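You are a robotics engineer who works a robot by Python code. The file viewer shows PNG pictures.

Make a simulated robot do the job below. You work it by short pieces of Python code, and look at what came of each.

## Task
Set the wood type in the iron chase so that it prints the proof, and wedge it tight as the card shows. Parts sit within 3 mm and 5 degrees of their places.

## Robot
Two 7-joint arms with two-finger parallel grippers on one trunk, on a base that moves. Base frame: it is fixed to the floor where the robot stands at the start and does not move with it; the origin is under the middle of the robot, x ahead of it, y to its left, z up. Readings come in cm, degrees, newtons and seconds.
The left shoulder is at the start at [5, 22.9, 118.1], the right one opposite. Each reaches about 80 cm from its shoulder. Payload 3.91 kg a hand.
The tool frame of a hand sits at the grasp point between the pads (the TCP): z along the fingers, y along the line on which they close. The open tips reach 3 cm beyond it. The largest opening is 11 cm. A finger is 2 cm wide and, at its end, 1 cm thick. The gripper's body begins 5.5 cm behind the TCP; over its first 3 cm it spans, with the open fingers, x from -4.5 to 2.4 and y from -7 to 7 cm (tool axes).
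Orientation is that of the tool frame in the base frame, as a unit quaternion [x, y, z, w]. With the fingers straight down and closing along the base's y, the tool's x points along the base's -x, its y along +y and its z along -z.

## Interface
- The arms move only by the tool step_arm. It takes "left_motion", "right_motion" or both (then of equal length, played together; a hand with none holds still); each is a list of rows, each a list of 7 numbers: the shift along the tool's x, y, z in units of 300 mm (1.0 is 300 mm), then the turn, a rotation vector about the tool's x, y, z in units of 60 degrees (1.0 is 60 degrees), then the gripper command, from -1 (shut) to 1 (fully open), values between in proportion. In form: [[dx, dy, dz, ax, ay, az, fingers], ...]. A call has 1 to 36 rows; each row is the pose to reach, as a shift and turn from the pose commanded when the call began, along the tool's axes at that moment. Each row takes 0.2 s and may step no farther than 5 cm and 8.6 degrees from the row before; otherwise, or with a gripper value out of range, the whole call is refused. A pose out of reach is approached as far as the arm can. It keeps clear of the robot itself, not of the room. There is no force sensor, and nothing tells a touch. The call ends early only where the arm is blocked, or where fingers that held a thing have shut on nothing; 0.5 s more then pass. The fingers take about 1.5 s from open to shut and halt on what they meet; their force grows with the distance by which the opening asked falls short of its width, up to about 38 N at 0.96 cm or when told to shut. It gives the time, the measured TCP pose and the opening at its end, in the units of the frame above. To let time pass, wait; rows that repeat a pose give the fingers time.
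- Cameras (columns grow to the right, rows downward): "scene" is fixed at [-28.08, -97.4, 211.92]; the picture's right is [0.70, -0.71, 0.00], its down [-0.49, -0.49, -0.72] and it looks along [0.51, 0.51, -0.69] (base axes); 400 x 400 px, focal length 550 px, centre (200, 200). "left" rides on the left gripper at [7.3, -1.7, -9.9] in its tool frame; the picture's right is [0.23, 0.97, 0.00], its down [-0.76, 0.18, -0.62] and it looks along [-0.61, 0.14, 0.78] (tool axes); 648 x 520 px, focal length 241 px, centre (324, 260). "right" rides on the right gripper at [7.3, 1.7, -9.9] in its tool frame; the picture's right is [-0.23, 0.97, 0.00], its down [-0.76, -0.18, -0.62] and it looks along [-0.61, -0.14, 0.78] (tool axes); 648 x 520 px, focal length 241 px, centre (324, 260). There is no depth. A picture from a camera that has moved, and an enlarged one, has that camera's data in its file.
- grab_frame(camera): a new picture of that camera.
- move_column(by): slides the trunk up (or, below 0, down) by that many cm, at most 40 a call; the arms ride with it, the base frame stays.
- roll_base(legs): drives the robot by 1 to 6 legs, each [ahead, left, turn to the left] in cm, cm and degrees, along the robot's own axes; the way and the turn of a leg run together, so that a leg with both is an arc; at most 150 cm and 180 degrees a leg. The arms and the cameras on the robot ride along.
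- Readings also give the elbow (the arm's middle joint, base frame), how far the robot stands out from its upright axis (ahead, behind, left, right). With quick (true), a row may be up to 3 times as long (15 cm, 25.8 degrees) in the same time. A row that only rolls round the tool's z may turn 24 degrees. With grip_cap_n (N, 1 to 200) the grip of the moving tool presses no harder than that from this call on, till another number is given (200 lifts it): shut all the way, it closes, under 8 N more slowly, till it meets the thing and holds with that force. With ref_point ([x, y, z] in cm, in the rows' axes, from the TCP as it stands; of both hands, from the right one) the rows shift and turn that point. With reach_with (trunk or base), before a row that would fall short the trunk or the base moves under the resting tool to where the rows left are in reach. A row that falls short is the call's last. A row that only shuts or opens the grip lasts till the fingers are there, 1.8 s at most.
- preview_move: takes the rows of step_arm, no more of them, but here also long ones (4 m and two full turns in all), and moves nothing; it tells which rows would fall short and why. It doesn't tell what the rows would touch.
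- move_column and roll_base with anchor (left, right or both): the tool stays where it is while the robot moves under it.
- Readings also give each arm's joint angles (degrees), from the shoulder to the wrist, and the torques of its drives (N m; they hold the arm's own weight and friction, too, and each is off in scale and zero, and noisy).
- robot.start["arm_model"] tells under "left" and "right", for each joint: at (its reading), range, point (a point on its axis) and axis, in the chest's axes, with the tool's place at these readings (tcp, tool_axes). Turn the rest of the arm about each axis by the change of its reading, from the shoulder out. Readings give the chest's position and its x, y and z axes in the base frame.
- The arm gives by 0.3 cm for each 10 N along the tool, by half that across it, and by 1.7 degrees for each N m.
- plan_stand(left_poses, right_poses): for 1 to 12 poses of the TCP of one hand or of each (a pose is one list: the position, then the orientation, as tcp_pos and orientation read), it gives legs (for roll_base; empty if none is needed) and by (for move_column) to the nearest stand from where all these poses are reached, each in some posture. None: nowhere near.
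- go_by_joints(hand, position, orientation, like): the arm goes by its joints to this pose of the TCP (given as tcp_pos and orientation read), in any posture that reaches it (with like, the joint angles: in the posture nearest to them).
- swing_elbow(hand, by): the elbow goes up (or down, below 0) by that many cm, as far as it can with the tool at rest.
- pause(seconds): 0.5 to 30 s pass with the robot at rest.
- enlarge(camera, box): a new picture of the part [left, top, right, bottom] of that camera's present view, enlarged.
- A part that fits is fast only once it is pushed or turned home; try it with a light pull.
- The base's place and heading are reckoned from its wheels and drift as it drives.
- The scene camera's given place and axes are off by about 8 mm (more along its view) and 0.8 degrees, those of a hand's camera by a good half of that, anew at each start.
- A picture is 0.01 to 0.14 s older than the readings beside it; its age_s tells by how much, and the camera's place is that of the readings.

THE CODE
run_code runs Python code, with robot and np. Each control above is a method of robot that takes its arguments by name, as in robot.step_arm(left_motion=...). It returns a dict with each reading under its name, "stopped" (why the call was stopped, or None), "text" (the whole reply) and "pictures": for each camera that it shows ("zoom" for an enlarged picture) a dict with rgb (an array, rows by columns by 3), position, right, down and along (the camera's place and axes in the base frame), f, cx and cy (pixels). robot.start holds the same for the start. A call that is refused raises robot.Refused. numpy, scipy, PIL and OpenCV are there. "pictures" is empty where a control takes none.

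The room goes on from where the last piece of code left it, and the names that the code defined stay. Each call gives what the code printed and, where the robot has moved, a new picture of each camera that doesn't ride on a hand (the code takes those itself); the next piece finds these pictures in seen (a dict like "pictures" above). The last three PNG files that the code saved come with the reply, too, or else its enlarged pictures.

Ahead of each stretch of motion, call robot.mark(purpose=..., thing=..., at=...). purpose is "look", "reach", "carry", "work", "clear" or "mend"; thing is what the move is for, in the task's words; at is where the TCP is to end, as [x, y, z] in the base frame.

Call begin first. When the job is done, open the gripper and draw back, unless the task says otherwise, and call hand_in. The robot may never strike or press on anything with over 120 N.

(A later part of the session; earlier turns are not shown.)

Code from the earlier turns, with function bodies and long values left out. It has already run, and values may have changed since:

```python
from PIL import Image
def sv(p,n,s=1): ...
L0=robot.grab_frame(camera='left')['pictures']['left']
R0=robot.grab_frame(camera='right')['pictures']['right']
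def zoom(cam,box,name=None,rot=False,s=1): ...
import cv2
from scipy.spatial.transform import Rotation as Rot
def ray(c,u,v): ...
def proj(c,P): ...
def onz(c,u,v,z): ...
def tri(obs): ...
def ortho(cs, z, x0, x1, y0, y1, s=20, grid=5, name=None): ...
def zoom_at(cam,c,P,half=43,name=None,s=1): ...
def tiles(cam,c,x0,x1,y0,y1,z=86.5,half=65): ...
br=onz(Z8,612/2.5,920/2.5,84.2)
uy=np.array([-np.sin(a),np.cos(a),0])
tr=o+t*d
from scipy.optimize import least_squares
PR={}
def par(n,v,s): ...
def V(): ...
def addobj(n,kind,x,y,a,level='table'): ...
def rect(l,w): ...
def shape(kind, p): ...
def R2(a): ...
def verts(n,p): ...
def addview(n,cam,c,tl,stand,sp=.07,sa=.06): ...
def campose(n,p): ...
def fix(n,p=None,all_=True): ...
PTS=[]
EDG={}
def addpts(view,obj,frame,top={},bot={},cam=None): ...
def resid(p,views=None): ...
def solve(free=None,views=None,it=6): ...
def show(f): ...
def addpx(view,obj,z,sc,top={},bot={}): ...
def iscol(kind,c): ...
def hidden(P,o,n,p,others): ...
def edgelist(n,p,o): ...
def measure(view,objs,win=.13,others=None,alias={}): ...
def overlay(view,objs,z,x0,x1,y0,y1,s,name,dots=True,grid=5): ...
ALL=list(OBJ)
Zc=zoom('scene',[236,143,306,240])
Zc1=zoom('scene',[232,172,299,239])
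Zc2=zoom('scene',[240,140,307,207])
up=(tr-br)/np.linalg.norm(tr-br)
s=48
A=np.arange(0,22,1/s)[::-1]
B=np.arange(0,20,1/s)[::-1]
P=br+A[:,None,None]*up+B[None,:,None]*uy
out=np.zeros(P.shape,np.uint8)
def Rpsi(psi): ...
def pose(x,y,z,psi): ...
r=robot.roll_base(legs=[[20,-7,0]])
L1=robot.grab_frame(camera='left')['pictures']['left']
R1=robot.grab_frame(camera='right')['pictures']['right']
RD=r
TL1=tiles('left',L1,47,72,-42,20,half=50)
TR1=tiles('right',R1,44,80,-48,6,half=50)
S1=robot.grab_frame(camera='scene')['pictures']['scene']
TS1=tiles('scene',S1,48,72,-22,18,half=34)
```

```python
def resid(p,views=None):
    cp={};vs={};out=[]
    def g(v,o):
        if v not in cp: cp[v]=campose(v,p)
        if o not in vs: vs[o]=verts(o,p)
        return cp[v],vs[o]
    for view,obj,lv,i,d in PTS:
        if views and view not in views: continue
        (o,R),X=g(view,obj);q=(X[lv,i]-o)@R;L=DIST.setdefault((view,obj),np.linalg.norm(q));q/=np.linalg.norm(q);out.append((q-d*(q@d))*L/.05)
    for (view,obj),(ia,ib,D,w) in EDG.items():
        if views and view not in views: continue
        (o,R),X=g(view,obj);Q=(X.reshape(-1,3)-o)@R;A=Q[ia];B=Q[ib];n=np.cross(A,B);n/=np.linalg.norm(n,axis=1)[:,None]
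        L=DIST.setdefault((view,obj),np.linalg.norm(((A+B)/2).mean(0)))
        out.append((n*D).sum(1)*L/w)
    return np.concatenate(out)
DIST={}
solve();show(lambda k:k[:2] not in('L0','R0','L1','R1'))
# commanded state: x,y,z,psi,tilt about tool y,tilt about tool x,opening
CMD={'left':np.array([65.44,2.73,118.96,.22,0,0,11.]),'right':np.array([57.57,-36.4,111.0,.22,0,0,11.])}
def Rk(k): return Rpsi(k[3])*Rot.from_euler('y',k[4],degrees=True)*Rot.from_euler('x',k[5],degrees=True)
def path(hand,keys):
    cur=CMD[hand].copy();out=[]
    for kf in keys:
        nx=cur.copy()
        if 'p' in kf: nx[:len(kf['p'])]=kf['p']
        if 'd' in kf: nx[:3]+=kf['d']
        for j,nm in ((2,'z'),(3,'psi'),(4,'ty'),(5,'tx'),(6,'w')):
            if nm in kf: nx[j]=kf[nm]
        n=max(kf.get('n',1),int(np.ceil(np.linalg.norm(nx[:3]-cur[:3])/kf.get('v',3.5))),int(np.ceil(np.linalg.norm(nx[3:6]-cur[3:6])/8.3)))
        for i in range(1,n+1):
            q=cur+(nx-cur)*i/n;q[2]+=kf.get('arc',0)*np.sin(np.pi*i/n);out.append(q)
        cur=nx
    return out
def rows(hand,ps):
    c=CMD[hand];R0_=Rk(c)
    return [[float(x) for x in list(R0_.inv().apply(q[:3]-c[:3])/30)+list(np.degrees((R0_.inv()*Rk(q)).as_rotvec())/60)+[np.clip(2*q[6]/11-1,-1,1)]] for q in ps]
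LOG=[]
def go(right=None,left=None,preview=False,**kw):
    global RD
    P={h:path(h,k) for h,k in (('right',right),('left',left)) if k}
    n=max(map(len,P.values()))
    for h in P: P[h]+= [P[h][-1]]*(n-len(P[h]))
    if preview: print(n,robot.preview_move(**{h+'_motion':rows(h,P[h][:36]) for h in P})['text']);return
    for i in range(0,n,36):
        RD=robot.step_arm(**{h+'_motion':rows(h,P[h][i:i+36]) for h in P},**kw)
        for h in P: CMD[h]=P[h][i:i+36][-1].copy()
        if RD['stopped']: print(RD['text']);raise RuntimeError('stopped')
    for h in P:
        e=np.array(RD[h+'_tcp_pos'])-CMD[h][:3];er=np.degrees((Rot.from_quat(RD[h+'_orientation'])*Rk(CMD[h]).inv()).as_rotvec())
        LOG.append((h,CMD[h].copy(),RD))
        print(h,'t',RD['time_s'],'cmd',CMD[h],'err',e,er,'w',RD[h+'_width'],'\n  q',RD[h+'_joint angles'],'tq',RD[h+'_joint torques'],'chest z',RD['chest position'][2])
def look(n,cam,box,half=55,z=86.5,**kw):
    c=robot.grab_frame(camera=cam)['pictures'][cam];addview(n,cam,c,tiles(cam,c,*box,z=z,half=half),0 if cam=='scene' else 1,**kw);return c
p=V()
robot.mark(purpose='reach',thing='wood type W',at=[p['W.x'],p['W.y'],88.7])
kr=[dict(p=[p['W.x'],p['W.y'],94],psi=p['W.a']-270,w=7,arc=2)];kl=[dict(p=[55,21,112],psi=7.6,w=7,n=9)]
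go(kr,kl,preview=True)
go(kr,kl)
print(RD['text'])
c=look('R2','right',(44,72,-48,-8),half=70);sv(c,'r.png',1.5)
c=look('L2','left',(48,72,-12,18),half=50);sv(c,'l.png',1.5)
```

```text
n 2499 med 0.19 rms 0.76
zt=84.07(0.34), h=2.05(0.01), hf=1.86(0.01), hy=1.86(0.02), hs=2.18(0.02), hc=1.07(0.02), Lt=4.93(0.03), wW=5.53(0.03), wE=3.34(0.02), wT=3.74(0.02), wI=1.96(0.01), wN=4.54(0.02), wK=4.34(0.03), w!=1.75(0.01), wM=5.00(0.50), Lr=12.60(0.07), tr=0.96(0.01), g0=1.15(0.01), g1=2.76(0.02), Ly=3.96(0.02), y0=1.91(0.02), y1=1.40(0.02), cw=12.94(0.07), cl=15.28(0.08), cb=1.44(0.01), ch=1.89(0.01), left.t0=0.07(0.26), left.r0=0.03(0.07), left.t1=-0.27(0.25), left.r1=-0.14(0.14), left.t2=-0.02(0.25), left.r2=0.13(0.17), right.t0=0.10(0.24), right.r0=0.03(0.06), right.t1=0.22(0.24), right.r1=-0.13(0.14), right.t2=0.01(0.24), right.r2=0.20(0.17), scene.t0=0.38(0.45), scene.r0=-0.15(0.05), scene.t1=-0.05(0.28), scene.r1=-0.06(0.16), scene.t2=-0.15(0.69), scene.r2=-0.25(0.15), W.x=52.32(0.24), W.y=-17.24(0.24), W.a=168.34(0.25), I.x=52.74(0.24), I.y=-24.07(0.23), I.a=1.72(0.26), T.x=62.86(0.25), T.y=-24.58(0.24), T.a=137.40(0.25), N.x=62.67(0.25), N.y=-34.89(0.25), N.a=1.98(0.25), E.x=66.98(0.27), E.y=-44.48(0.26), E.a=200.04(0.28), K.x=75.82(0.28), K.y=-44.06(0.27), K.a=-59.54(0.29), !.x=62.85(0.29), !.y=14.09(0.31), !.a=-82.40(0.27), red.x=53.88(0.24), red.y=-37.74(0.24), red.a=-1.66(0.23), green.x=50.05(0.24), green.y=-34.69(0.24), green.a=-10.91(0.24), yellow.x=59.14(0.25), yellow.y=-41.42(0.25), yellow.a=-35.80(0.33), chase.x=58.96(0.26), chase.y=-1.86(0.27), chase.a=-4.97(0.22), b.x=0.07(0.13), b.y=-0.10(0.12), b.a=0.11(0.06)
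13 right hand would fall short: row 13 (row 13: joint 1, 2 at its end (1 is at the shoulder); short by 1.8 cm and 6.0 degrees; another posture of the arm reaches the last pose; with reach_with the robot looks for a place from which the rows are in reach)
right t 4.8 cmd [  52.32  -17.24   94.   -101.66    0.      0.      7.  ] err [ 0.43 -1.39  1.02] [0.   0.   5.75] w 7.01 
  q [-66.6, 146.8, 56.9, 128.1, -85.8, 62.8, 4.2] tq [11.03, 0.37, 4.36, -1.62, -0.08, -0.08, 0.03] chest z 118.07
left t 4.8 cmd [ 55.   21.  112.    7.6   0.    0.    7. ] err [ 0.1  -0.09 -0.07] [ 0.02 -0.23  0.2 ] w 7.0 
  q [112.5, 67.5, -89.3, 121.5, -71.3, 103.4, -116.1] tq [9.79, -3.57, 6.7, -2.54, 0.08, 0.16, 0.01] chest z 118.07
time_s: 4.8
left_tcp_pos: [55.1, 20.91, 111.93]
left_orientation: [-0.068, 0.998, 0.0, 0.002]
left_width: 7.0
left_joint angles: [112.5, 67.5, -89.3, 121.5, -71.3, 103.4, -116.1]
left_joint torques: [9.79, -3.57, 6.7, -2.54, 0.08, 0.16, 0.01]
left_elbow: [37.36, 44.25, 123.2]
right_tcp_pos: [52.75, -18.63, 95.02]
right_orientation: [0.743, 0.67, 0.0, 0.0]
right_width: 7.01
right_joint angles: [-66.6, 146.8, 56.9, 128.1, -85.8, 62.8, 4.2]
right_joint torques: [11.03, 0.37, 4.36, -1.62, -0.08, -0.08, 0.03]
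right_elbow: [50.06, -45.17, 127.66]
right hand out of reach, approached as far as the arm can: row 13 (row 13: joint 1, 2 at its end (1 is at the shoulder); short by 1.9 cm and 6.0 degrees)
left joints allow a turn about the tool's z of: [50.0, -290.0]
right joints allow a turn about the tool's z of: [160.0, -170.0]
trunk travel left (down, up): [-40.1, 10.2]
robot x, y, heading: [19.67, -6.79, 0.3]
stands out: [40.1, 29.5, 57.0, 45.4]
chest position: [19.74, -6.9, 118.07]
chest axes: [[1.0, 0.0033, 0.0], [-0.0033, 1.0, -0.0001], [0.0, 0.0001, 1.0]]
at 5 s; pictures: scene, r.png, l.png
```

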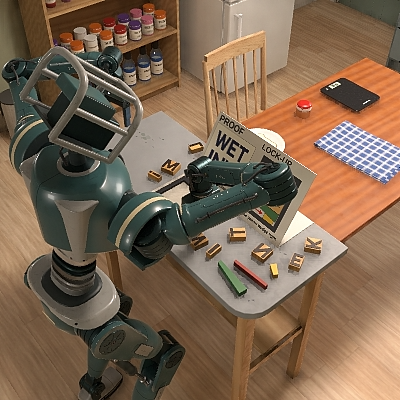

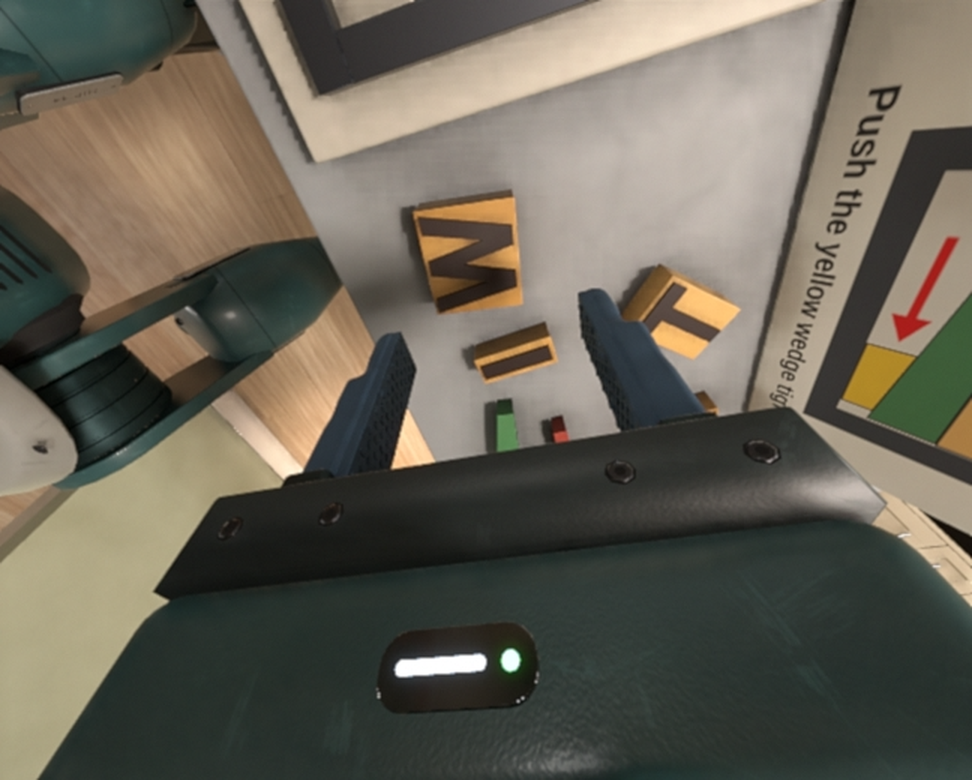

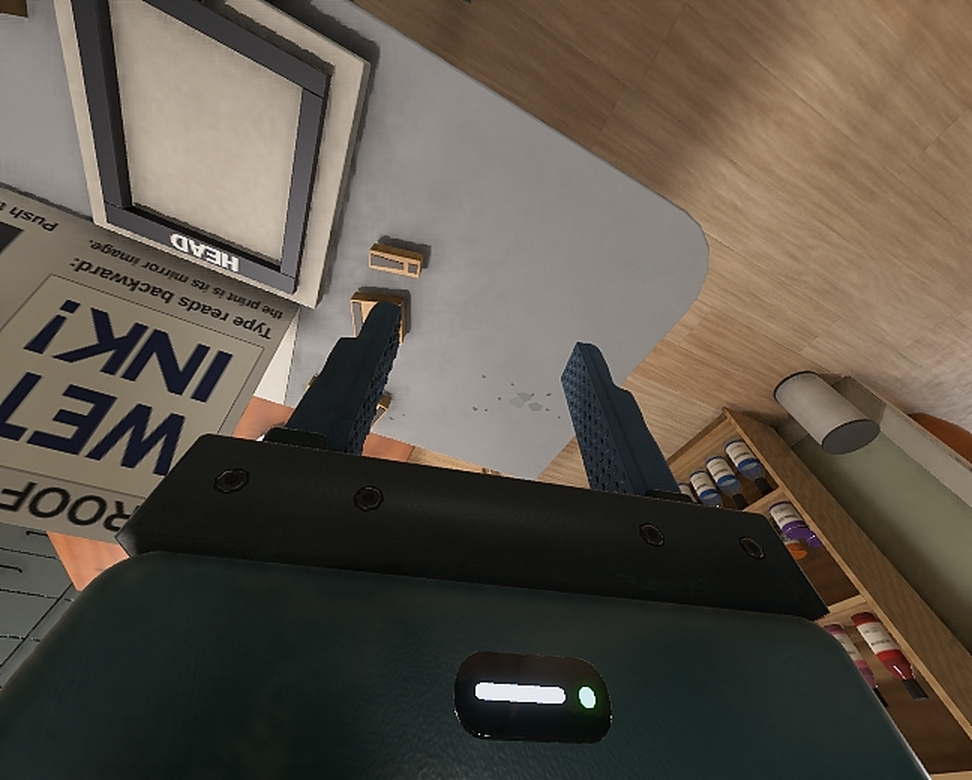

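```python
AM=robot.start['arm_model']
CH=np.array([19.72,-6.87,118.08]);CR=Rot.from_euler('z',.2,degrees=True).as_matrix()
def fk(hand,q,full=False):
    m=AM[hand];R=np.eye(3);t=np.zeros(3);pts=[];axs=[]
    for i in range(7):
        ax=np.array(m['axis'][i]);ax=ax/np.linalg.norm(ax);pt=np.array(m['point'][i]);pts.append(CR@(R@pt+t)+CH);axs.append(CR@R@ax)
        Ri=cv2.Rodrigues(ax*np.radians(q[i]-m['at'][i]))[0];t=t+R@(pt-Ri@pt);R=R@Ri
    P=CR@(R@np.array(m['tcp'])+t)+CH;RR=CR@R@np.array(m['tool_axes']).T
    return (P,RR,np.array(pts),np.array(axs)) if full else (P,RR)
def ik(hand,k,q0,ez=None):
    rg=np.array(AM[hand]['range']);Rt=Rk(k).as_matrix()
    def f(q):
        P,R,pts,_=fk(hand,q,True)
        return np.r_[P-k[:3],np.degrees(cv2.Rodrigues(R@Rt.T)[0].ravel())*.3,(q-q0)*.002,[] if ez is None else [(pts[3,2]-ez)*.1]]
    s=least_squares(f,np.clip(q0,rg[:,0]+.1,rg[:,1]-.1),bounds=(rg[:,0],rg[:,1]));return s.x,np.linalg.norm(s.fun[:6])
qn=np.array(RD['right_joint angles']);print(fk('right',qn)[0],fk('left',RD['left_joint angles'])[0])
for ez in (112,118,124,130):
  for seed in ([100,35,-110,128,-85,63,4],):
    q,e=ik('right',np.array([52.3,-17.2,97,-101.7,0,0]),np.array(seed,float),ez);print(ez,q,round(e,2),fk('right',q,True)[2][3])
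for nm,k in dict(W=[52.3,-17.2,88.5,-101.7],Wp=[63.7,-6,90.7,-275],E=[67,-44.5,88.5,-250],Ep=[64,-1.4,90.7,-95],T=[62.9,-24.6,88.5,-132.6],Tp=[64.4,2,90.7,-275],red=[53.9,-37.7,88,-271.7],I=[52.7,-24,88.5,-268],K=[75.8,-44,88.5,-149.5],g=[49,-35,88,-104],y=[60,-41,88,-216],yp=[52,1,90.7,-185]).items():
    for ez in (114,124):
        q,e=ik('right',np.array(k+[0,0]),np.array([100,35,-110,110,-85,70,-k[3]-130.]),ez);print(nm,ez,q.round(0),round(e,2))
```

```text
[ 52.67 -18.52  95.19] [ 55.04  20.93 112.02]
112 [ 75.78  37.37 -79.82 128.09 -98.04  98.04  11.07] 0.0 [ 49.99 -46.92 112.09]
118 [ 90.28  37.91 -94.74 128.08 -92.65  86.27  12.16] 0.0 [ 50.54 -47.14 118.05]
124 [ 104.42   35.48 -109.32  128.08  -87.25   74.35   12.15] 0.0 [ 50.53 -46.12 124.01]
130 [ 117.64   29.99 -123.02  128.08  -80.94   61.66   10.74] 0.0 [ 49.88 -43.71 129.97]
W 114 [  82.   36. -104.  124. -106.   78.   12.] 0.0
W 124 [ 104.   27. -128.  124.  -97.   57.   17.] 0.0
Wp 114 [ 82.  13. -96.  89. -97.  83. 172.] 0.05
Wp 124 [ 103.    6. -122.   89.  -75.   61.  171.] 0.0
E 114 [ 75.  63. -89.  90. -97.  78.  98.] 0.0
E 124 [ 112.   53. -143.   90.  -74.   56.   96.] 0.0
Ep 114 [ 83.   4. -96.  81. -96.  82.  -8.] 0.0
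Ep 124 [ 103.   -3. -123.   81.  -69.   60.  -11.] 0.0
T 114 [  81.   44.  -98.  106. -100.   78.   16.] 0.0
T 124 [ 106.   35. -131.  106.  -85.   56.   17.] 0.0
Tp 114 [ 83.  -2. -97.  73. -95.  82. 171.] 0.0
Tp 124 [ 103.  -10. -125.   73.  -63.   60.  167.] 0.0
red 114 [  66.   75.  -87.  124. -106.   77.  143.] 0.0
red 124 [ 118.   65. -147.  124.  -98.   58.  147.] 0.01
I 114 [  80.   51. -102.  128. -107.   79.  168.] 0.0
I 124 [ 105.   42. -131.  128. -100.   59.  172.] 0.12
K 114 [ 80.  47. -94.  63. -91.  77. -13.] 0.0
K 124 [ 105.   35. -147.   63.  -52.   56.  -21.] 0.01
g 114 [  64.   77.  -89.  135. -111.   77.  -15.] 0.0
g 124 [ 116.   68. -147.  135. -107.   61.   -9.] 0.02
y 114 [  71.   71.  -88.  109. -102.   77.   76.] 0.0
y 124 [ 117.   60. -146.  109.  -87.   55.   78.] 0.0
yp 114 [ 83.   2. -99. 101. -99.  82. 106.] 0.0
yp 124 [ 103.   -5. -116.  101.  -81.   61.  106.] 0.0
at 5 s; pictures: none, as the robot has not moved
```

```python
AM['right']['range'][6]=[-250,250]
for nm,k in dict(W=[52.3,-17.2,88.5,-101.7],Wp=[63.7,-6,90.7,-275],Wp2=[63.7,-6,95,-275],Tp=[64.4,2,90.7,-275],E=[67,-44.5,88.5,-250],g=[49,-35,88,-104]).items():
    for ez in (100,104,108,112,118,124,129):
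        q,e=ik('right',np.array(k+[0,0]),np.array([80,35,-90,110,-85,70,-k[3]-110.]),ez);print(nm,ez,q.round(0),round(e,2),fk('right',q,True)[2][3].round(0))
AM['right']['range'][6]=[-172,172]
```

```text
W 100 [  46.   34.  -66.  124. -122.  106.    0.] 0.0 [ 45. -45. 100.]
W 104 [  56.   37.  -77.  124. -116.   98.    5.] 0.0 [ 47. -47. 104.]
W 108 [  67.   38.  -88.  124. -112.   90.    8.] 0.0 [ 49. -47. 108.]
W 112 [  77.   37.  -99.  124. -108.   83.   11.] 0.0 [ 50. -47. 112.]
W 118 [  91.   34. -114.  124. -102.   70.   14.] 0.0 [ 52. -45. 118.]
W 124 [ 104.   27. -128.  124.  -97.   57.   17.] 0.0 [ 53. -42. 124.]
W 129 [ 114.   19. -139.  124.  -91.   45.   18.] 0.0 [ 53. -38. 129.]
Wp 100 [  53.    6.  -58.   89. -131.  111.  160.] 0.0 [ 50. -31. 100.]
Wp 104 [  62.   10.  -70.   89. -119.  103.  166.] 0.0 [ 52. -33. 104.]
Wp 108 [  70.   12.  -81.   89. -109.   94.  169.] 0.0 [ 54. -34. 108.]
Wp 112 [  79.   13.  -91.   89. -101.   86.  172.] 0.0 [ 55. -35. 112.]
Wp 118 [  91.   11. -106.   89.  -89.   74.  173.] 0.0 [ 56. -34. 118.]
Wp 124 [ 103.    6. -122.   89.  -75.   61.  171.] 0.0 [ 55. -31. 124.]
Wp 129 [ 113.   -2. -136.   89.  -58.   48.  164.] 0.0 [ 54. -27. 129.]
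Wp2 100 [  57.    5.  -57.   91. -126.  115.  162.] 0.04 [ 52. -31. 102.]
Wp2 104 [  61.    8.  -62.   91. -120.  111.  165.] 0.0 [ 52. -32. 104.]
Wp2 108 [  70.   11.  -73.   91. -110.  103.  169.] 0.0 [ 54. -34. 108.]
Wp2 112 [  78.   13.  -83.   91. -102.   95.  172.] 0.0 [ 55. -35. 112.]
Wp2 118 [ 90.  13. -98.  91. -90.  82. 173.] 0.0 [ 55. -35. 118.]
Wp2 124 [ 102.   10. -113.   91.  -77.   70.  171.] 0.0 [ 55. -33. 124.]
Wp2 129 [ 112.    4. -126.   91.  -64.   59.  167.] 0.0 [ 54. -30. 129.]
Tp 100 [  52.  -11.  -53.   73. -143.  111.  155.] 0.0 [ 49. -22. 100.]
Tp 104 [  62.   -5.  -67.   73. -125.  103.  164.] 0.0 [ 52. -25. 104.]
Tp 108 [  70.   -3.  -80.   73. -112.   95.  168.] 0.0 [ 54. -26. 108.]
Tp 112 [  79.   -2.  -91.   73. -101.   86.  171.] 0.0 [ 55. -26. 112.]
Tp 118 [  91.   -4. -107.   73.  -84.   74.  171.] 0.0 [ 56. -26. 118.]
Tp 124 [ 103.  -10. -125.   73.  -63.   60.  167.] 0.0 [ 54. -23. 124.]
Tp 129 [ 115.  -21. -143.   73.  -35.   48.  154.] 0.01 [ 51. -18. 129.]
E 100 [  33.   45.  -22.   90. -128.  106.   86.] 0.0 [ 39. -51. 100.]
E 104 [  40.   53.  -37.   90. -118.   98.   92.] 0.0 [ 39. -54. 104.]
E 108 [  51.   59.  -55.   90. -109.   90.   95.] 0.0 [ 39. -56. 108.]
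E 112 [  66.   63.  -77.   90. -101.   82.   97.] 0.0 [ 40. -56. 112.]
E 118 [  92.   62. -112.   90.  -89.   70.   98.] 0.0 [ 41. -56. 118.]
E 124 [ 112.   53. -143.   90.  -75.   56.   96.] 0.0 [ 44. -54. 124.]
E 129 [ 114.   51. -147.   90.  -72.   54.   95.] 0.02 [ 44. -53. 125.]
g 100 [   3.   55.  -16.  135. -124.  105.  -30.] 0.0 [ 28. -55. 100.]
g 104 [   9.   64.  -26.  135. -119.   97.  -25.] 0.0 [ 29. -57. 104.]
g 108 [  22.   71.  -42.  135. -116.   89.  -21.] 0.0 [ 30. -59. 108.]
g 112 [  47.   76.  -70.  135. -113.   82.  -17.] 0.0 [ 32. -59. 112.]
g 118 [  95.   75. -122.  135. -109.   70.  -13.] 0.0 [ 35. -59. 118.]
g 124 [ 116.   68. -147.  135. -107.   61.   -9.] 0.02 [ 37. -58. 122.]
g 129 [ 116.   67. -147.  135. -107.   61.   -9.] 0.08 [ 37. -58. 122.]
at 5 s; pictures: none, as the robot has not moved
```

```python
for tgt in ([52.3,-17.2,97],[52.3,-17.2,101],[50,-22,101]):
    kt=np.array(tgt+[78.3,0,0,7]);qt,e=ik('right',kt,np.array([104,35,-109,128,-87,74,-165.]),124);print(qt,e)
    for s in np.linspace(0,1,11):
        P,R,pts,_=fk('right',qn+(qt-qn)*s,True);print(round(s,1),P.round(1),R[:,2].round(2),pts[3].round(0))
```

```text
[ 104.41   35.5  -109.3   128.08  -87.25   74.36 -167.86] 7.813605728030366e-06
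0.0 [ 52.7 -18.5  95.2] [-0.  0. -1.] [ 50. -45. 128.]
0.1 [ 56.8 -29.4  98.2] [ 0.1  -0.12 -0.99] [ 43. -50. 132.]
0.2 [ 57.  -38.  100.5] [ 0.13 -0.15 -0.98] [ 36. -55. 132.]
0.3 [ 55.4 -42.7 100.6] [ 0.13 -0.07 -0.99] [ 30. -58. 130.]
0.4 [ 54.  -42.9  98.8] [ 0.14  0.07 -0.99] [ 27. -60. 124.]
0.5 [ 53.9 -39.2  96.7] [ 0.13  0.25 -0.96] [ 27. -61. 118.]
0.6 [ 54.5 -32.7  95.8] [ 0.09  0.4  -0.91] [ 30. -60. 114.]
0.7 [ 54.5 -25.5  96.2] [ 0.01  0.47 -0.88] [ 36. -58. 111.]
0.8 [ 53.5 -19.6  97. ] [-0.07  0.43 -0.9 ] [ 42. -55. 112.]
0.9 [ 52.2 -16.5  97.2] [-0.08  0.26 -0.96] [ 48. -51. 117.]
1.0 [ 52.3 -17.2  97. ] [ 0. -0. -1.] [ 51. -46. 124.]
[ 104.06   37.35 -100.37  128.1   -82.24   81.81 -168.9 ] 0.00014428580408691065
0.0 [ 52.7 -18.5  95.2] [-0.  0. -1.] [ 50. -45. 128.]
0.1 [ 56.8 -29.1  98.5] [ 0.1  -0.13 -0.99] [ 43. -50. 132.]
0.2 [ 57.  -37.5 101.2] [ 0.13 -0.16 -0.98] [ 36. -55. 133.]
0.3 [ 55.5 -42.3 101.8] [ 0.13 -0.09 -0.99] [ 30. -58. 130.]
0.4 [ 54.1 -42.9 100.5] [ 0.14  0.06 -0.99] [ 27. -60. 125.]
0.5 [ 54.  -39.7  98.8] [ 0.13  0.23 -0.96] [ 27. -61. 119.]
0.6 [ 54.5 -33.8  98.2] [ 0.09  0.38 -0.92] [ 30. -60. 114.]
0.7 [ 54.7 -27.   98.9] [ 0.02  0.45 -0.89] [ 35. -58. 112.]
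0.8 [ 54.  -21.1 100. ] [-0.06  0.41 -0.91] [ 42. -55. 113.]
0.9 [ 52.7 -17.5 100.7] [-0.08  0.26 -0.96] [ 47. -51. 117.]
1.0 [ 52.3 -17.2 101. ] [ 0.  0. -1.] [ 50. -47. 124.]
[ 106.74   48.34 -102.98  136.27  -82.55   81.83 -171.95] 0.00024633451264681304
0.0 [ 52.7 -18.5  95.2] [-0.  0. -1.] [ 50. -45. 128.]
0.1 [ 56.3 -28.9  98.4] [ 0.09 -0.14 -0.99] [ 44. -50. 132.]
0.2 [ 56.3 -37.1 101.3] [ 0.12 -0.18 -0.98] [ 37. -54. 134.]
0.3 [ 54.5 -41.9 102.2] [ 0.12 -0.13 -0.98] [ 30. -57. 132.]
0.4 [ 52.8 -42.9 101.2] [ 0.12 -0.01 -0.99] [ 26. -59. 127.]
0.5 [ 52.1 -40.3  99.7] [ 0.12  0.15 -0.98] [ 25. -61. 122.]
0.6 [ 52.2 -35.4  98.9] [ 0.09  0.29 -0.95] [ 28. -61. 117.]
0.7 [ 52.2 -29.7  99.2] [ 0.04  0.37 -0.93] [ 32. -60. 114.]
0.8 [ 51.5 -24.7 100. ] [-0.02  0.35 -0.94] [ 38. -58. 115.]
0.9 [ 50.5 -21.9 100.6] [-0.05  0.22 -0.97] [ 43. -55. 118.]
1.0 [ 50. -22. 101.] [ 0. -0. -1.] [ 46. -52. 124.]
at 5 s; pictures: none, as the robot has not moved
```

```python
kt=np.array([52.3,-17.2,98,74,0,0,7]);qt,e=ik('right',kt,np.array([104,35,-109,128,-87,74,-165.]),122);print(qt)
robot.mark(purpose='mend',thing='arm posture, to reach wood type W',at=list(kt[:3]))
try:
    RD=robot.go_by_joints(hand='right',position=[float(x) for x in kt[:3]],orientation=[float(x) for x in Rk(kt).as_quat()],like=[float(x) for x in qt]);print(RD['text']);CMD['right']=kt.copy()
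except robot.Refused as e: print('refused',e)
```

```text
[  99.66   37.06 -102.25  128.19  -87.85   80.24 -163.67]
time_s: 10.6
left_tcp_pos: [55.11, 20.9, 111.93]
left_orientation: [-0.068, 0.998, 0.0, 0.002]
left_width: 7.0
left_joint angles: [112.5, 67.5, -89.3, 121.5, -71.3, 103.4, -116.1]
left_joint torques: [9.04, -3.24, 6.49, -2.44, 0.13, 0.21, -0.01]
left_elbow: [37.27, 43.89, 123.48]
right_tcp_pos: [52.3, -17.2, 98.04]
right_orientation: [-0.601, 0.799, 0.001, 0.0]
right_width: 7.01
right_joint angles: [97.2, 37.7, -99.9, 128.2, -88.8, 82.0, -163.6]
right_joint torques: [10.49, -0.76, 4.97, -1.39, 0.05, 0.03, 0.04]
right_elbow: [50.19, -46.7, 120.63]
trunk travel left (down, up): [-40.1, 10.2]
robot x, y, heading: [19.68, -6.75, 0.3]
stands out: [40.1, 29.5, 56.9, 46.5]
chest position: [19.75, -6.91, 118.09]
chest axes: [[1.0, 0.0034, 0.0], [-0.0034, 1.0, 0.0], [0.0, 0.0, 1.0]]
at 11 s; pictures: scene
```

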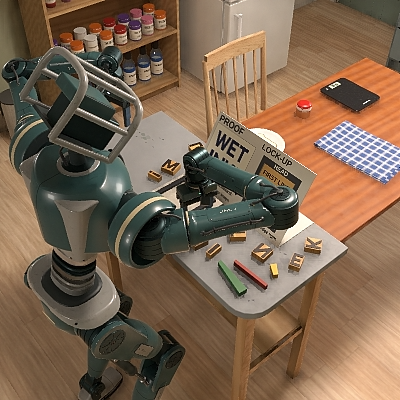

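```python
c=look('R3','right',(47,72,-30,8),half=60);sv(c,'r.png',1.5)
for win in (.5,.25,.1):
    measure('R2',['W','I','chase'],win,ALL);measure('R3',['W','chase'],win,ALL);measure('L2',['chase','!'],win);solve()
show(lambda k:k[:2] not in('L0','R0','L1','R1'))
overlay('R2',ALL,86.2,46,68,-30,-2,36,'a.png');overlay('R3',ALL,86.2,46,72,-26,10,28,'b.png')
```

```text
n 2813 med 0.2 rms 1.13
n 2805 med 0.2 rms 0.84
n 2795 med 0.19 rms 0.74
zt=83.88(0.26), h=2.05(0.01), hf=1.87(0.01), hy=1.87(0.01), hs=2.16(0.02), hc=1.10(0.02), Lt=4.95(0.01), wW=5.55(0.02), wE=3.35(0.01), wT=3.75(0.01), wI=1.97(0.01), wN=4.56(0.01), wK=4.36(0.02), w!=1.75(0.01), wM=5.00(0.50), Lr=12.65(0.03), tr=0.96(0.01), g0=1.15(0.01), g1=2.77(0.02), Ly=3.98(0.01), y0=1.92(0.02), y1=1.41(0.02), cw=13.00(0.03), cl=15.34(0.04), cb=1.44(0.01), ch=1.90(0.01), left.t0=0.03(0.10), left.r0=0.01(0.06), left.t1=-0.41(0.17), left.r1=-0.16(0.11), left.t2=-0.08(0.20), left.r2=0.16(0.13), right.t0=-0.16(0.05), right.r0=-0.00(0.05), right.t1=0.11(0.16), right.r1=-0.18(0.11), right.t2=-0.06(0.19), right.r2=0.25(0.13), scene.t0=0.33(0.30), scene.r0=-0.15(0.04), scene.t1=0.15(0.22), scene.r1=-0.02(0.12), scene.t2=-0.84(0.38), scene.r2=-0.22(0.12), W.x=52.17(0.05), W.y=-17.39(0.05), W.a=168.29(0.19), I.x=52.58(0.05), I.y=-24.25(0.04), I.a=1.68(0.20), T.x=62.74(0.05), T.y=-24.77(0.05), T.a=137.32(0.20), N.x=62.54(0.06), N.y=-35.12(0.06), N.a=1.91(0.19), E.x=66.85(0.09), E.y=-44.76(0.08), E.a=199.97(0.23), K.x=75.73(0.10), K.y=-44.34(0.10), K.a=-59.60(0.24), !.x=62.78(0.11), !.y=14.05(0.11), !.a=-82.45(0.21), red.x=53.71(0.06), red.y=-37.97(0.06), red.a=-1.73(0.17), green.x=49.87(0.06), green.y=-34.90(0.06), green.a=-10.98(0.18), yellow.x=58.99(0.07), yellow.y=-41.67(0.07), yellow.a=-35.87(0.29), chase.x=58.85(0.07), chase.y=-1.96(0.07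), chase.a=-5.04(0.16), b.x=0.01(0.08), b.y=-0.04(0.09), b.a=0.10(0.05), R2.t0=-0.00(0.06), R2.r0=-0.01(0.06), R2.t1=0.02(0.06), R2.r1=0.02(0.06), R2.t2=-0.01(0.05), R2.r2=-0.01(0.05), L2.t0=0.03(0.05), L2.r0=-0.01(0.05), L2.t1=-0.04(0.05), L2.r1=0.03(0.05), L2.t2=0.02(0.05), L2.r2=-0.01(0.04), R3.t0=-0.03(0.06), R3.r0=-0.03(0.06), R3.t1=0.04(0.05), R3.r1=-0.03(0.05), R3.t2=-0.04(0.05), R3.r2=0.02(0.05)
at 11 s; pictures: r.png, a.png, b.png
```

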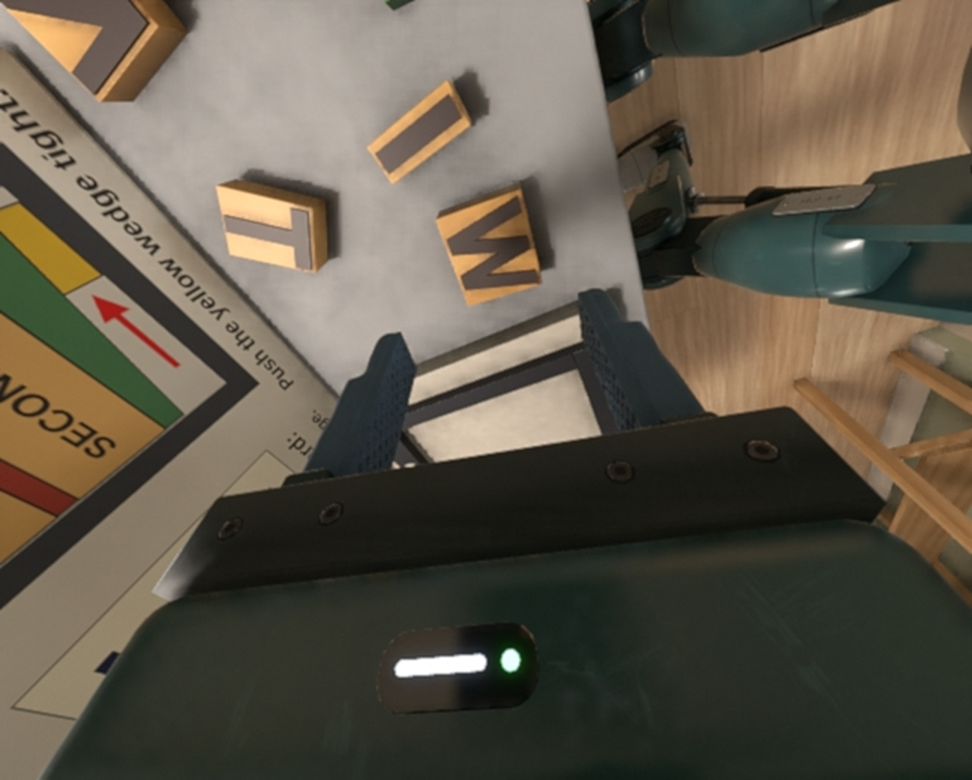

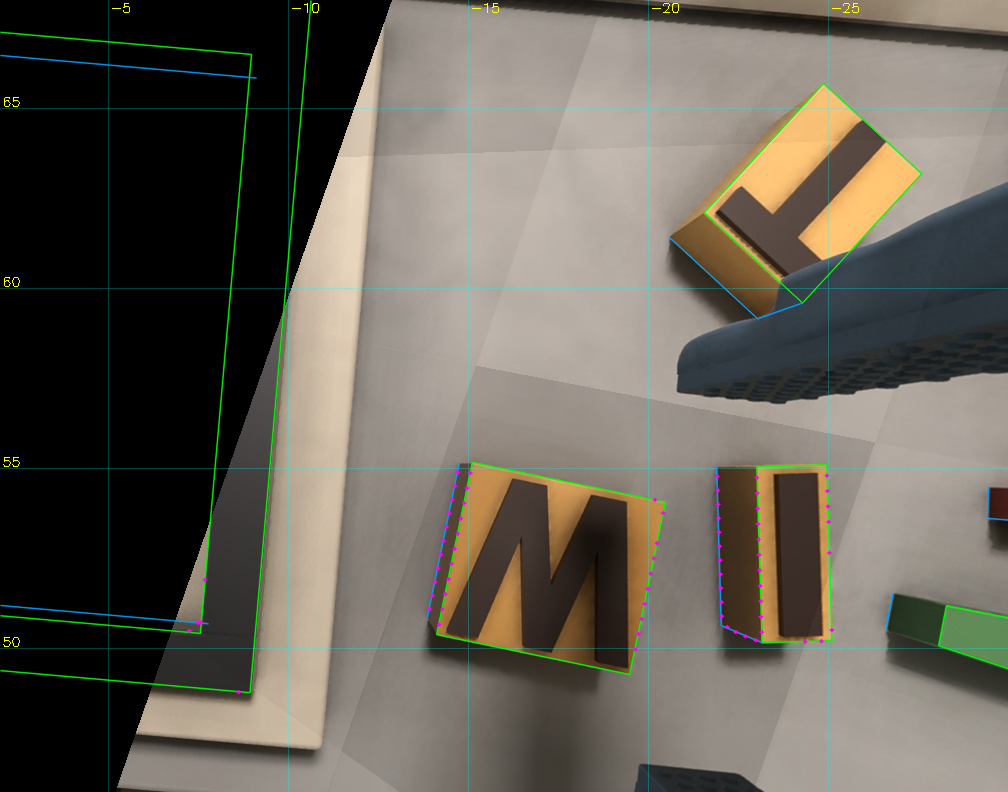

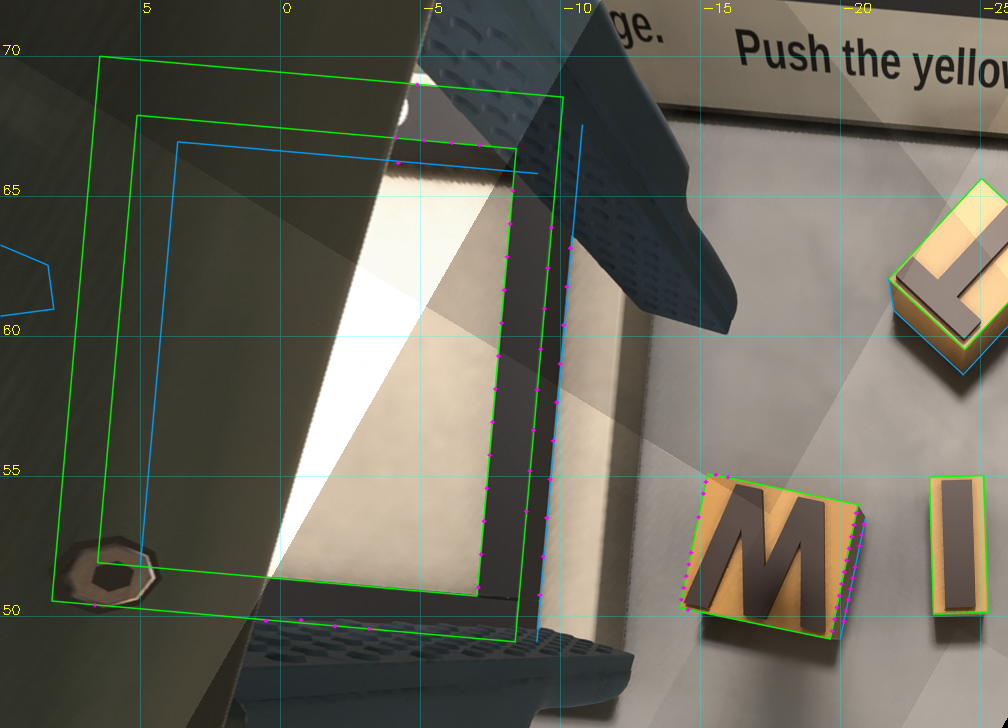

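```python
def nominal(cam):
    c=L0 if cam=='left' else R0;s=-1 if cam=='left' else 1
    al=np.array([-.6069,-s*.1425,.7819]);al/=np.linalg.norm(al);ri=np.array([-s*.228,.9737,0]);ri-=al*(al@ri);ri/=np.linalg.norm(ri)
    return np.array([7.3,s*1.7,-9.9]),np.array([ri,np.cross(al,ri),al]).T
def toolcam(cam,c):
    p=V();o,R=nominal(cam);o=o+R@[p[f'{cam}.t{i}'] for i in range(3)];R=R@cv2.Rodrigues(np.radians([p[f'{cam}.r{i}'] for i in range(3)]))[0]
    return dict(c,position=o,right=R[:,0],down=R[:,1],along=R[:,2])
def padview(cam,c,y,s=80):
    c=toolcam(cam,c);X=np.arange(-2,2,1/s);Z=np.arange(-2,4,1/s)
    P=np.stack([X[None].repeat(len(Z),0),np.full((len(Z),len(X)),y),Z[:,None].repeat(len(X),1)],-1);uv=(proj(c,P)-.5).astype(np.float32)
    im=cv2.remap(c['rgb'],uv[...,0],uv[...,1],cv2.INTER_CUBIC);im=(255*(im/255.)**.55).astype(np.uint8)
    for x in (-1,0,1): cv2.line(im,(int((x+2)*s),0),(int((x+2)*s),999),(255,255,0),1)
    for z in (0,2,3): cv2.line(im,(0,int((z+2)*s)),(999,int((z+2)*s)),(255,255,0),1)
    return im
a=zoom('right',[180,200,320,320]);b=zoom('right',[350,180,490,300]);a2=zoom('left',[170,190,310,310]);b2=zoom('left',[340,215,480,335])
Image.fromarray(np.vstack([np.hstack([padview('right',a,-3.5),padview('right',b,3.5),padview('right',R0,-5.5),padview('right',R0,5.5)]),np.hstack([padview('left',a2,-3.5),padview('left',b2,3.5),padview('left',L0,-5.5),padview('left',L0,5.5)])])).save('a.png')
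z=zoom('scene',[145,50,212,117],'b.png',False,2.2)
```

```text
at 11 s; pictures: a.png, b.png
```

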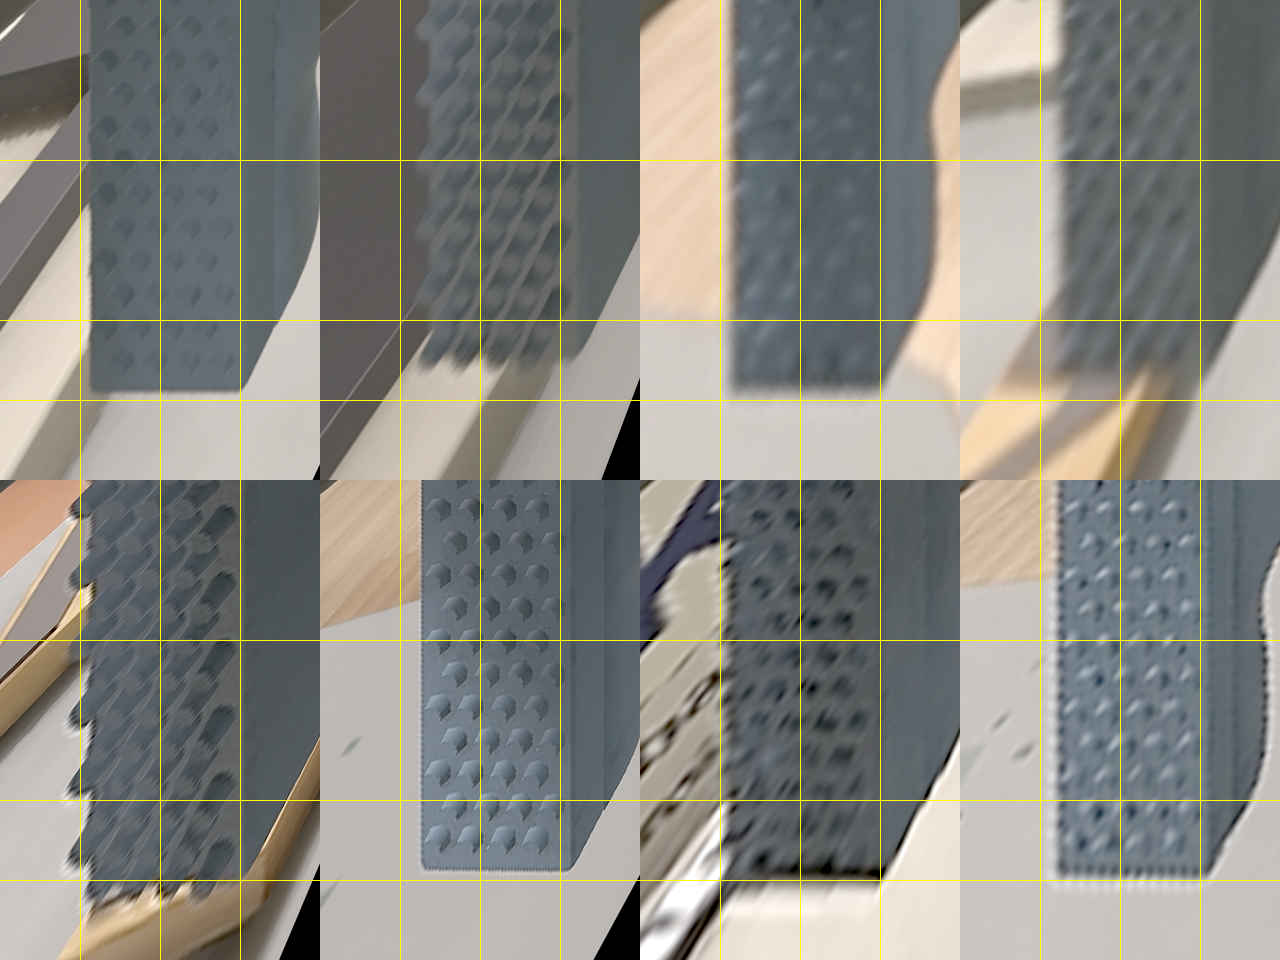

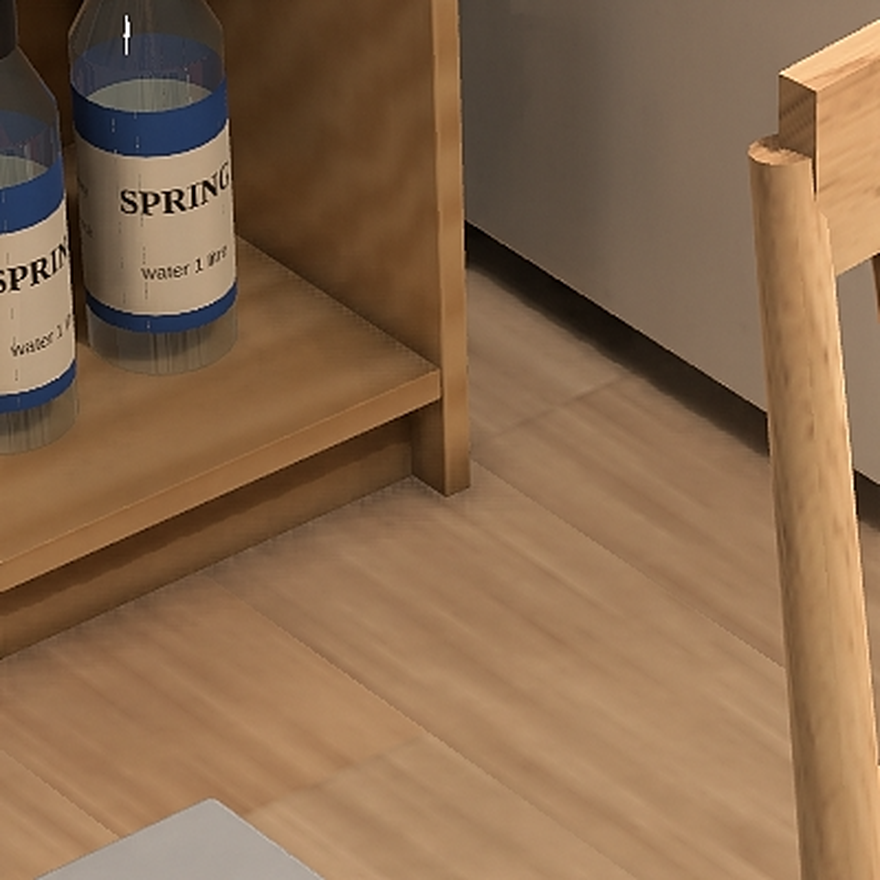

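```python
def safe(right=None,left=None,**kw):
    P={h:path(h,k) for h,k in (('right',right),('left',left)) if k}
    n=max(map(len,P.values()))
    for h in P: P[h]+= [P[h][-1]]*(n-len(P[h]))
    t=robot.preview_move(**{h+'_motion':rows(h,P[h][:36]) for h in P})['text']
    if 'short' in t and 'would fall short' in t: print(t);raise RuntimeError('preview')
    go(right,left,**kw)
p=V();ZG=88.13
robot.mark(purpose='reach',thing='wood type W',at=[p['W.x'],p['W.y'],ZG])
k=[dict(p=[p['W.x'],p['W.y'],91],psi=p['W.a']-90,w=6.3,v=2.5),dict(z=ZG,v=1.2)]
go(k,preview=True)
safe(k)
c=look('R4','right',(47,58,-27,-12),half=110);sv(c,'r.png',1.5)
for win in (.25,.1): measure('R4',['W','I'],win,ALL);solve()
show(lambda k:k[:2] in('R4','ri','W.','zt','hs','h','Lt'))
```

```text
6 every row is in reach
right t 12.2 cmd [ 52.17 -17.39  88.13  78.29   0.     0.     6.3 ] err [-0.19  0.06  0.97] [-0.13 -1.29 -0.31] w 6.12 
  q [88.1, 35.5, -109.3, 125.8, -104.7, 74.8, -165.1] tq [5.33, -0.44, -1.01, -2.8, -0.59, -0.61, 0.03] chest z 118.04
n 2821 med 0.19 rms 0.82
n 2817 med 0.19 rms 0.74
zt=83.73(0.26), h=2.06(0.01), hs=2.17(0.02), Lt=4.97(0.01), right.t0=-0.22(0.04), right.r0=0.01(0.05), right.t1=0.06(0.15), right.r1=-0.16(0.11), right.t2=-0.03(0.19), right.r2=0.23(0.13), W.x=52.12(0.04), W.y=-17.38(0.04), W.a=168.30(0.18), R4.t0=-0.11(0.05), R4.r0=-0.00(0.06), R4.t1=0.05(0.05), R4.r1=-0.02(0.06), R4.t2=-0.04(0.06), R4.r2=-0.01(0.06)
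at 12 s; pictures: scene, r.png
```

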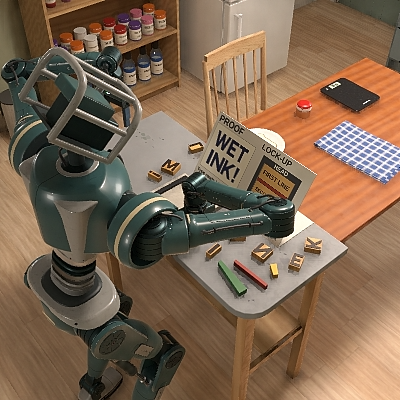

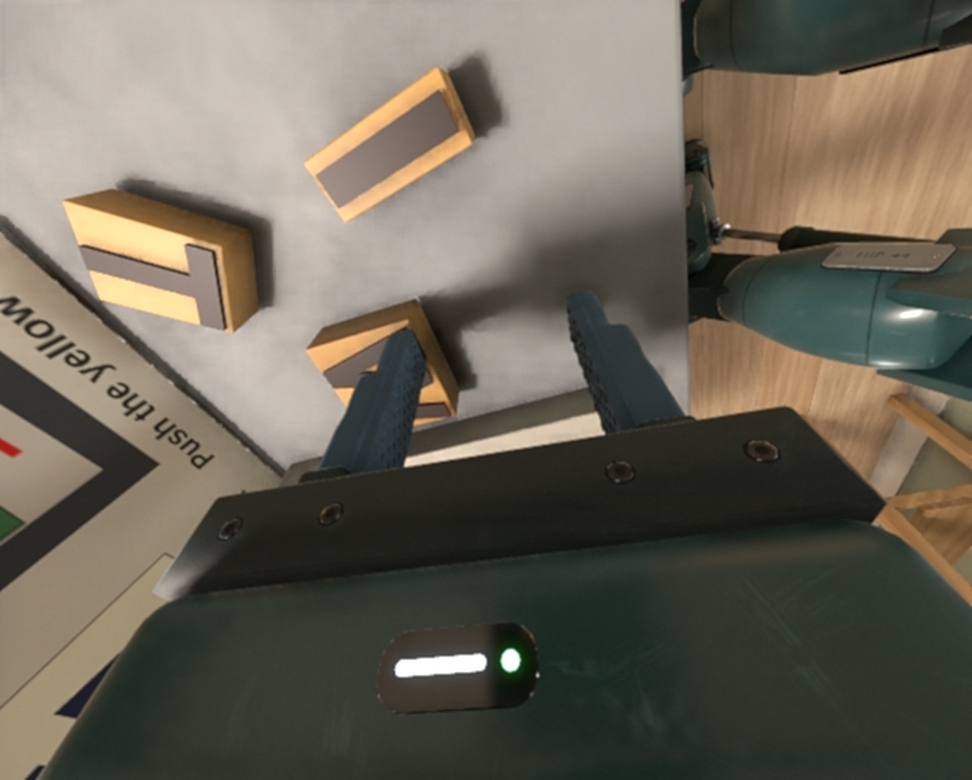

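```python
print(RD['text'])
EDG.pop(('R4','W'),None);EDG.pop(('R4','I'),None)
robot.mark(purpose='mend',thing='wood type W',at=[52.2,-17.4,92.5])
go([dict(z=92.5,w=7,v=1.6)])
c=look('R5','right',(47,68,-30,-8),half=90);sv(c,'r.png',1.5)
overlay('R5',ALL,85.95,46,68,-30,-6,40,'a.png')
```

```text
time_s: 12.2
left_tcp_pos: [54.99, 21.0, 112.11]
left_orientation: [-0.068, 0.998, -0.001, 0.004]
left_width: 7.0
left_joint angles: [112.5, 67.5, -89.3, 121.5, -71.3, 103.4, -116.1]
left_joint torques: [9.35, -3.33, 6.46, -2.11, 0.11, 0.19, -0.06]
left_elbow: [37.21, 43.91, 123.24]
right_tcp_pos: [51.98, -17.33, 89.1]
right_orientation: [-0.629, 0.777, -0.008, 0.008]
right_width: 6.12
right_joint angles: [88.1, 35.5, -109.3, 125.8, -104.7, 74.8, -165.1]
right_joint torques: [5.33, -0.44, -1.01, -2.8, -0.59, -0.61, 0.03]
right_elbow: [51.28, -45.89, 116.28]
right joints allow a turn about the tool's z of: [360.0, -10.0]
trunk travel left (down, up): [-40.1, 10.2]
robot x, y, heading: [19.67, -6.75, 0.3]
stands out: [39.9, 29.5, 57.0, 45.9]
chest position: [19.48, -6.78, 118.04]
chest axes: [[1.0, 0.0032, 0.002], [-0.0032, 1.0, -0.0002], [-0.002, 0.0002, 1.0]]
right t 13.2 cmd [ 52.17 -17.39  92.5   78.29   0.     0.     7.  ] err [ 0.12 -0.06 -0.12] [ 0.07 -0.09  0.11] w 7.01 
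  q [91.7, 36.7, -105.8, 127.0, -98.0, 77.3, -167.2] tq [10.7, 0.23, 4.75, -0.45, -0.1, -0.08, 0.04] chest z 118.02
at 13 s; pictures: scene, r.png, a.png
```

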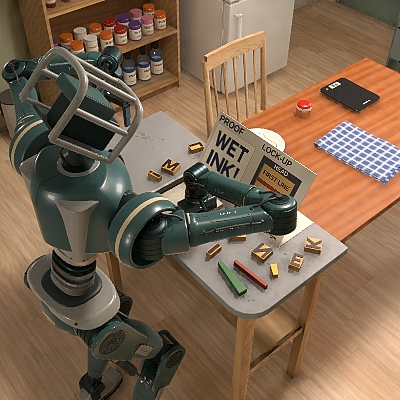

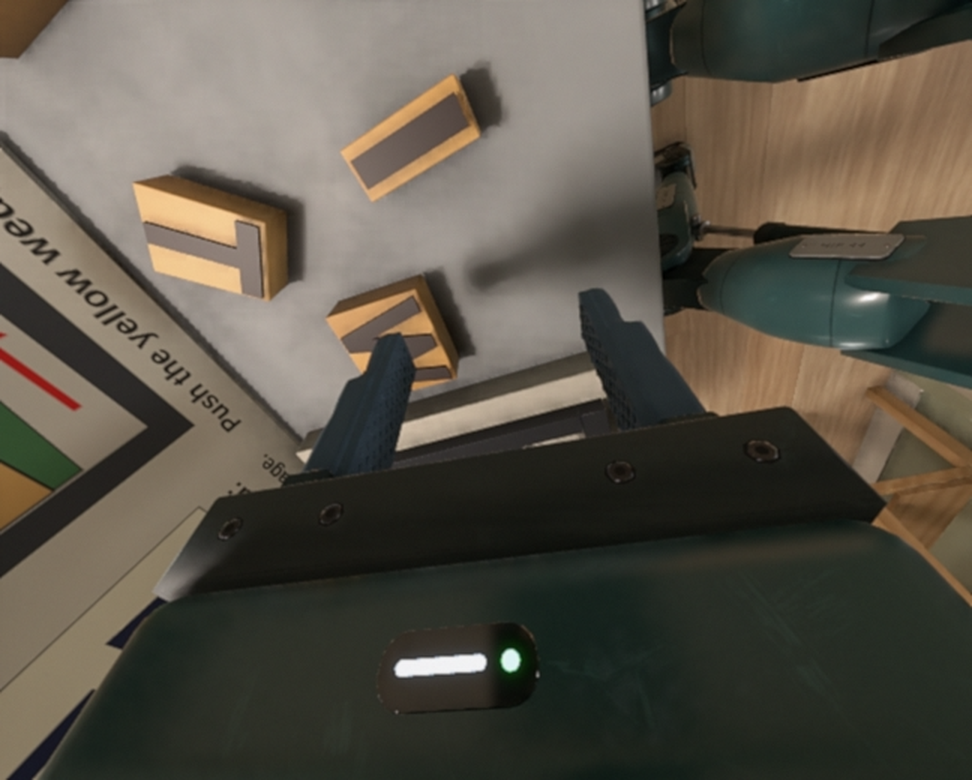

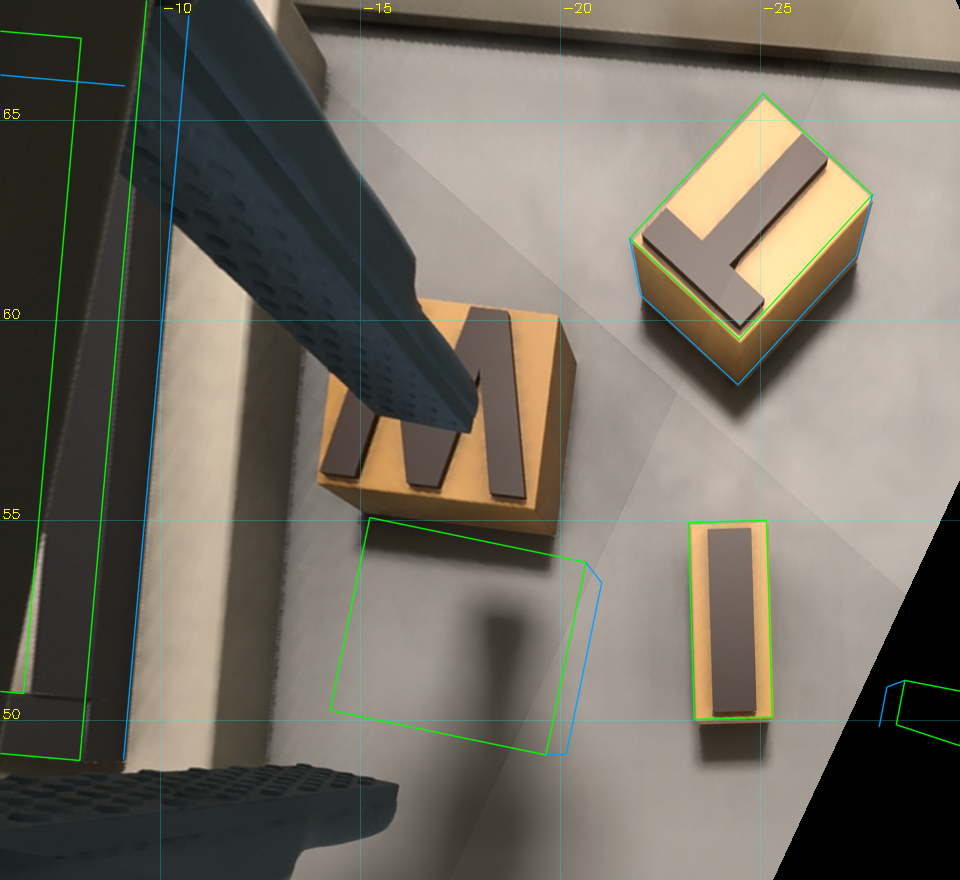

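```python
PR['zt'][1:]=[83.87,.12]
addobj('W2','W',58.05,-16.95,172.8)
addpts('R5','W2',(85.95,68,-6,40),[(535,509),(317,482),0,(559,315)],[(555,536),0,0,(577,364)],cam=fix('R5')[0])
ALL=[n for n in ALL if n!='W']+['W2']
solve()
for win in (.15,.1): measure('R5',['W2','I','T'],win,ALL);solve()
show(lambda k:k[:2] in('R5','ri','W2','zt','hs','h','Lt','ch','cw','cl','hc'))
overlay('R5',ALL,85.95,46,68,-30,-6,40,'a.png')
```

```text
n 2810 med 0.19 rms 0.74
n 2954 med 0.19 rms 0.76
n 2951 med 0.19 rms 0.74
zt=83.86(0.11), h=2.06(0.01), hs=2.17(0.02), hc=1.10(0.02), Lt=4.96(0.01), cw=13.02(0.03), cl=15.36(0.04), ch=1.90(0.01), right.t0=-0.18(0.04), right.r0=0.01(0.05), right.t1=0.14(0.08), right.r1=-0.18(0.10), right.t2=-0.09(0.10), right.r2=0.21(0.13), chase.x=58.83(0.07), chase.y=-1.94(0.06), chase.a=-5.02(0.16), R5.t0=-0.05(0.05), R5.r0=-0.00(0.06), R5.t1=0.07(0.05), R5.r1=-0.02(0.05), R5.t2=-0.04(0.04), R5.r2=-0.06(0.05), W2.x=58.19(0.05), W2.y=-16.80(0.05), W2.a=173.10(0.27)
at 13 s; pictures: a.png
```

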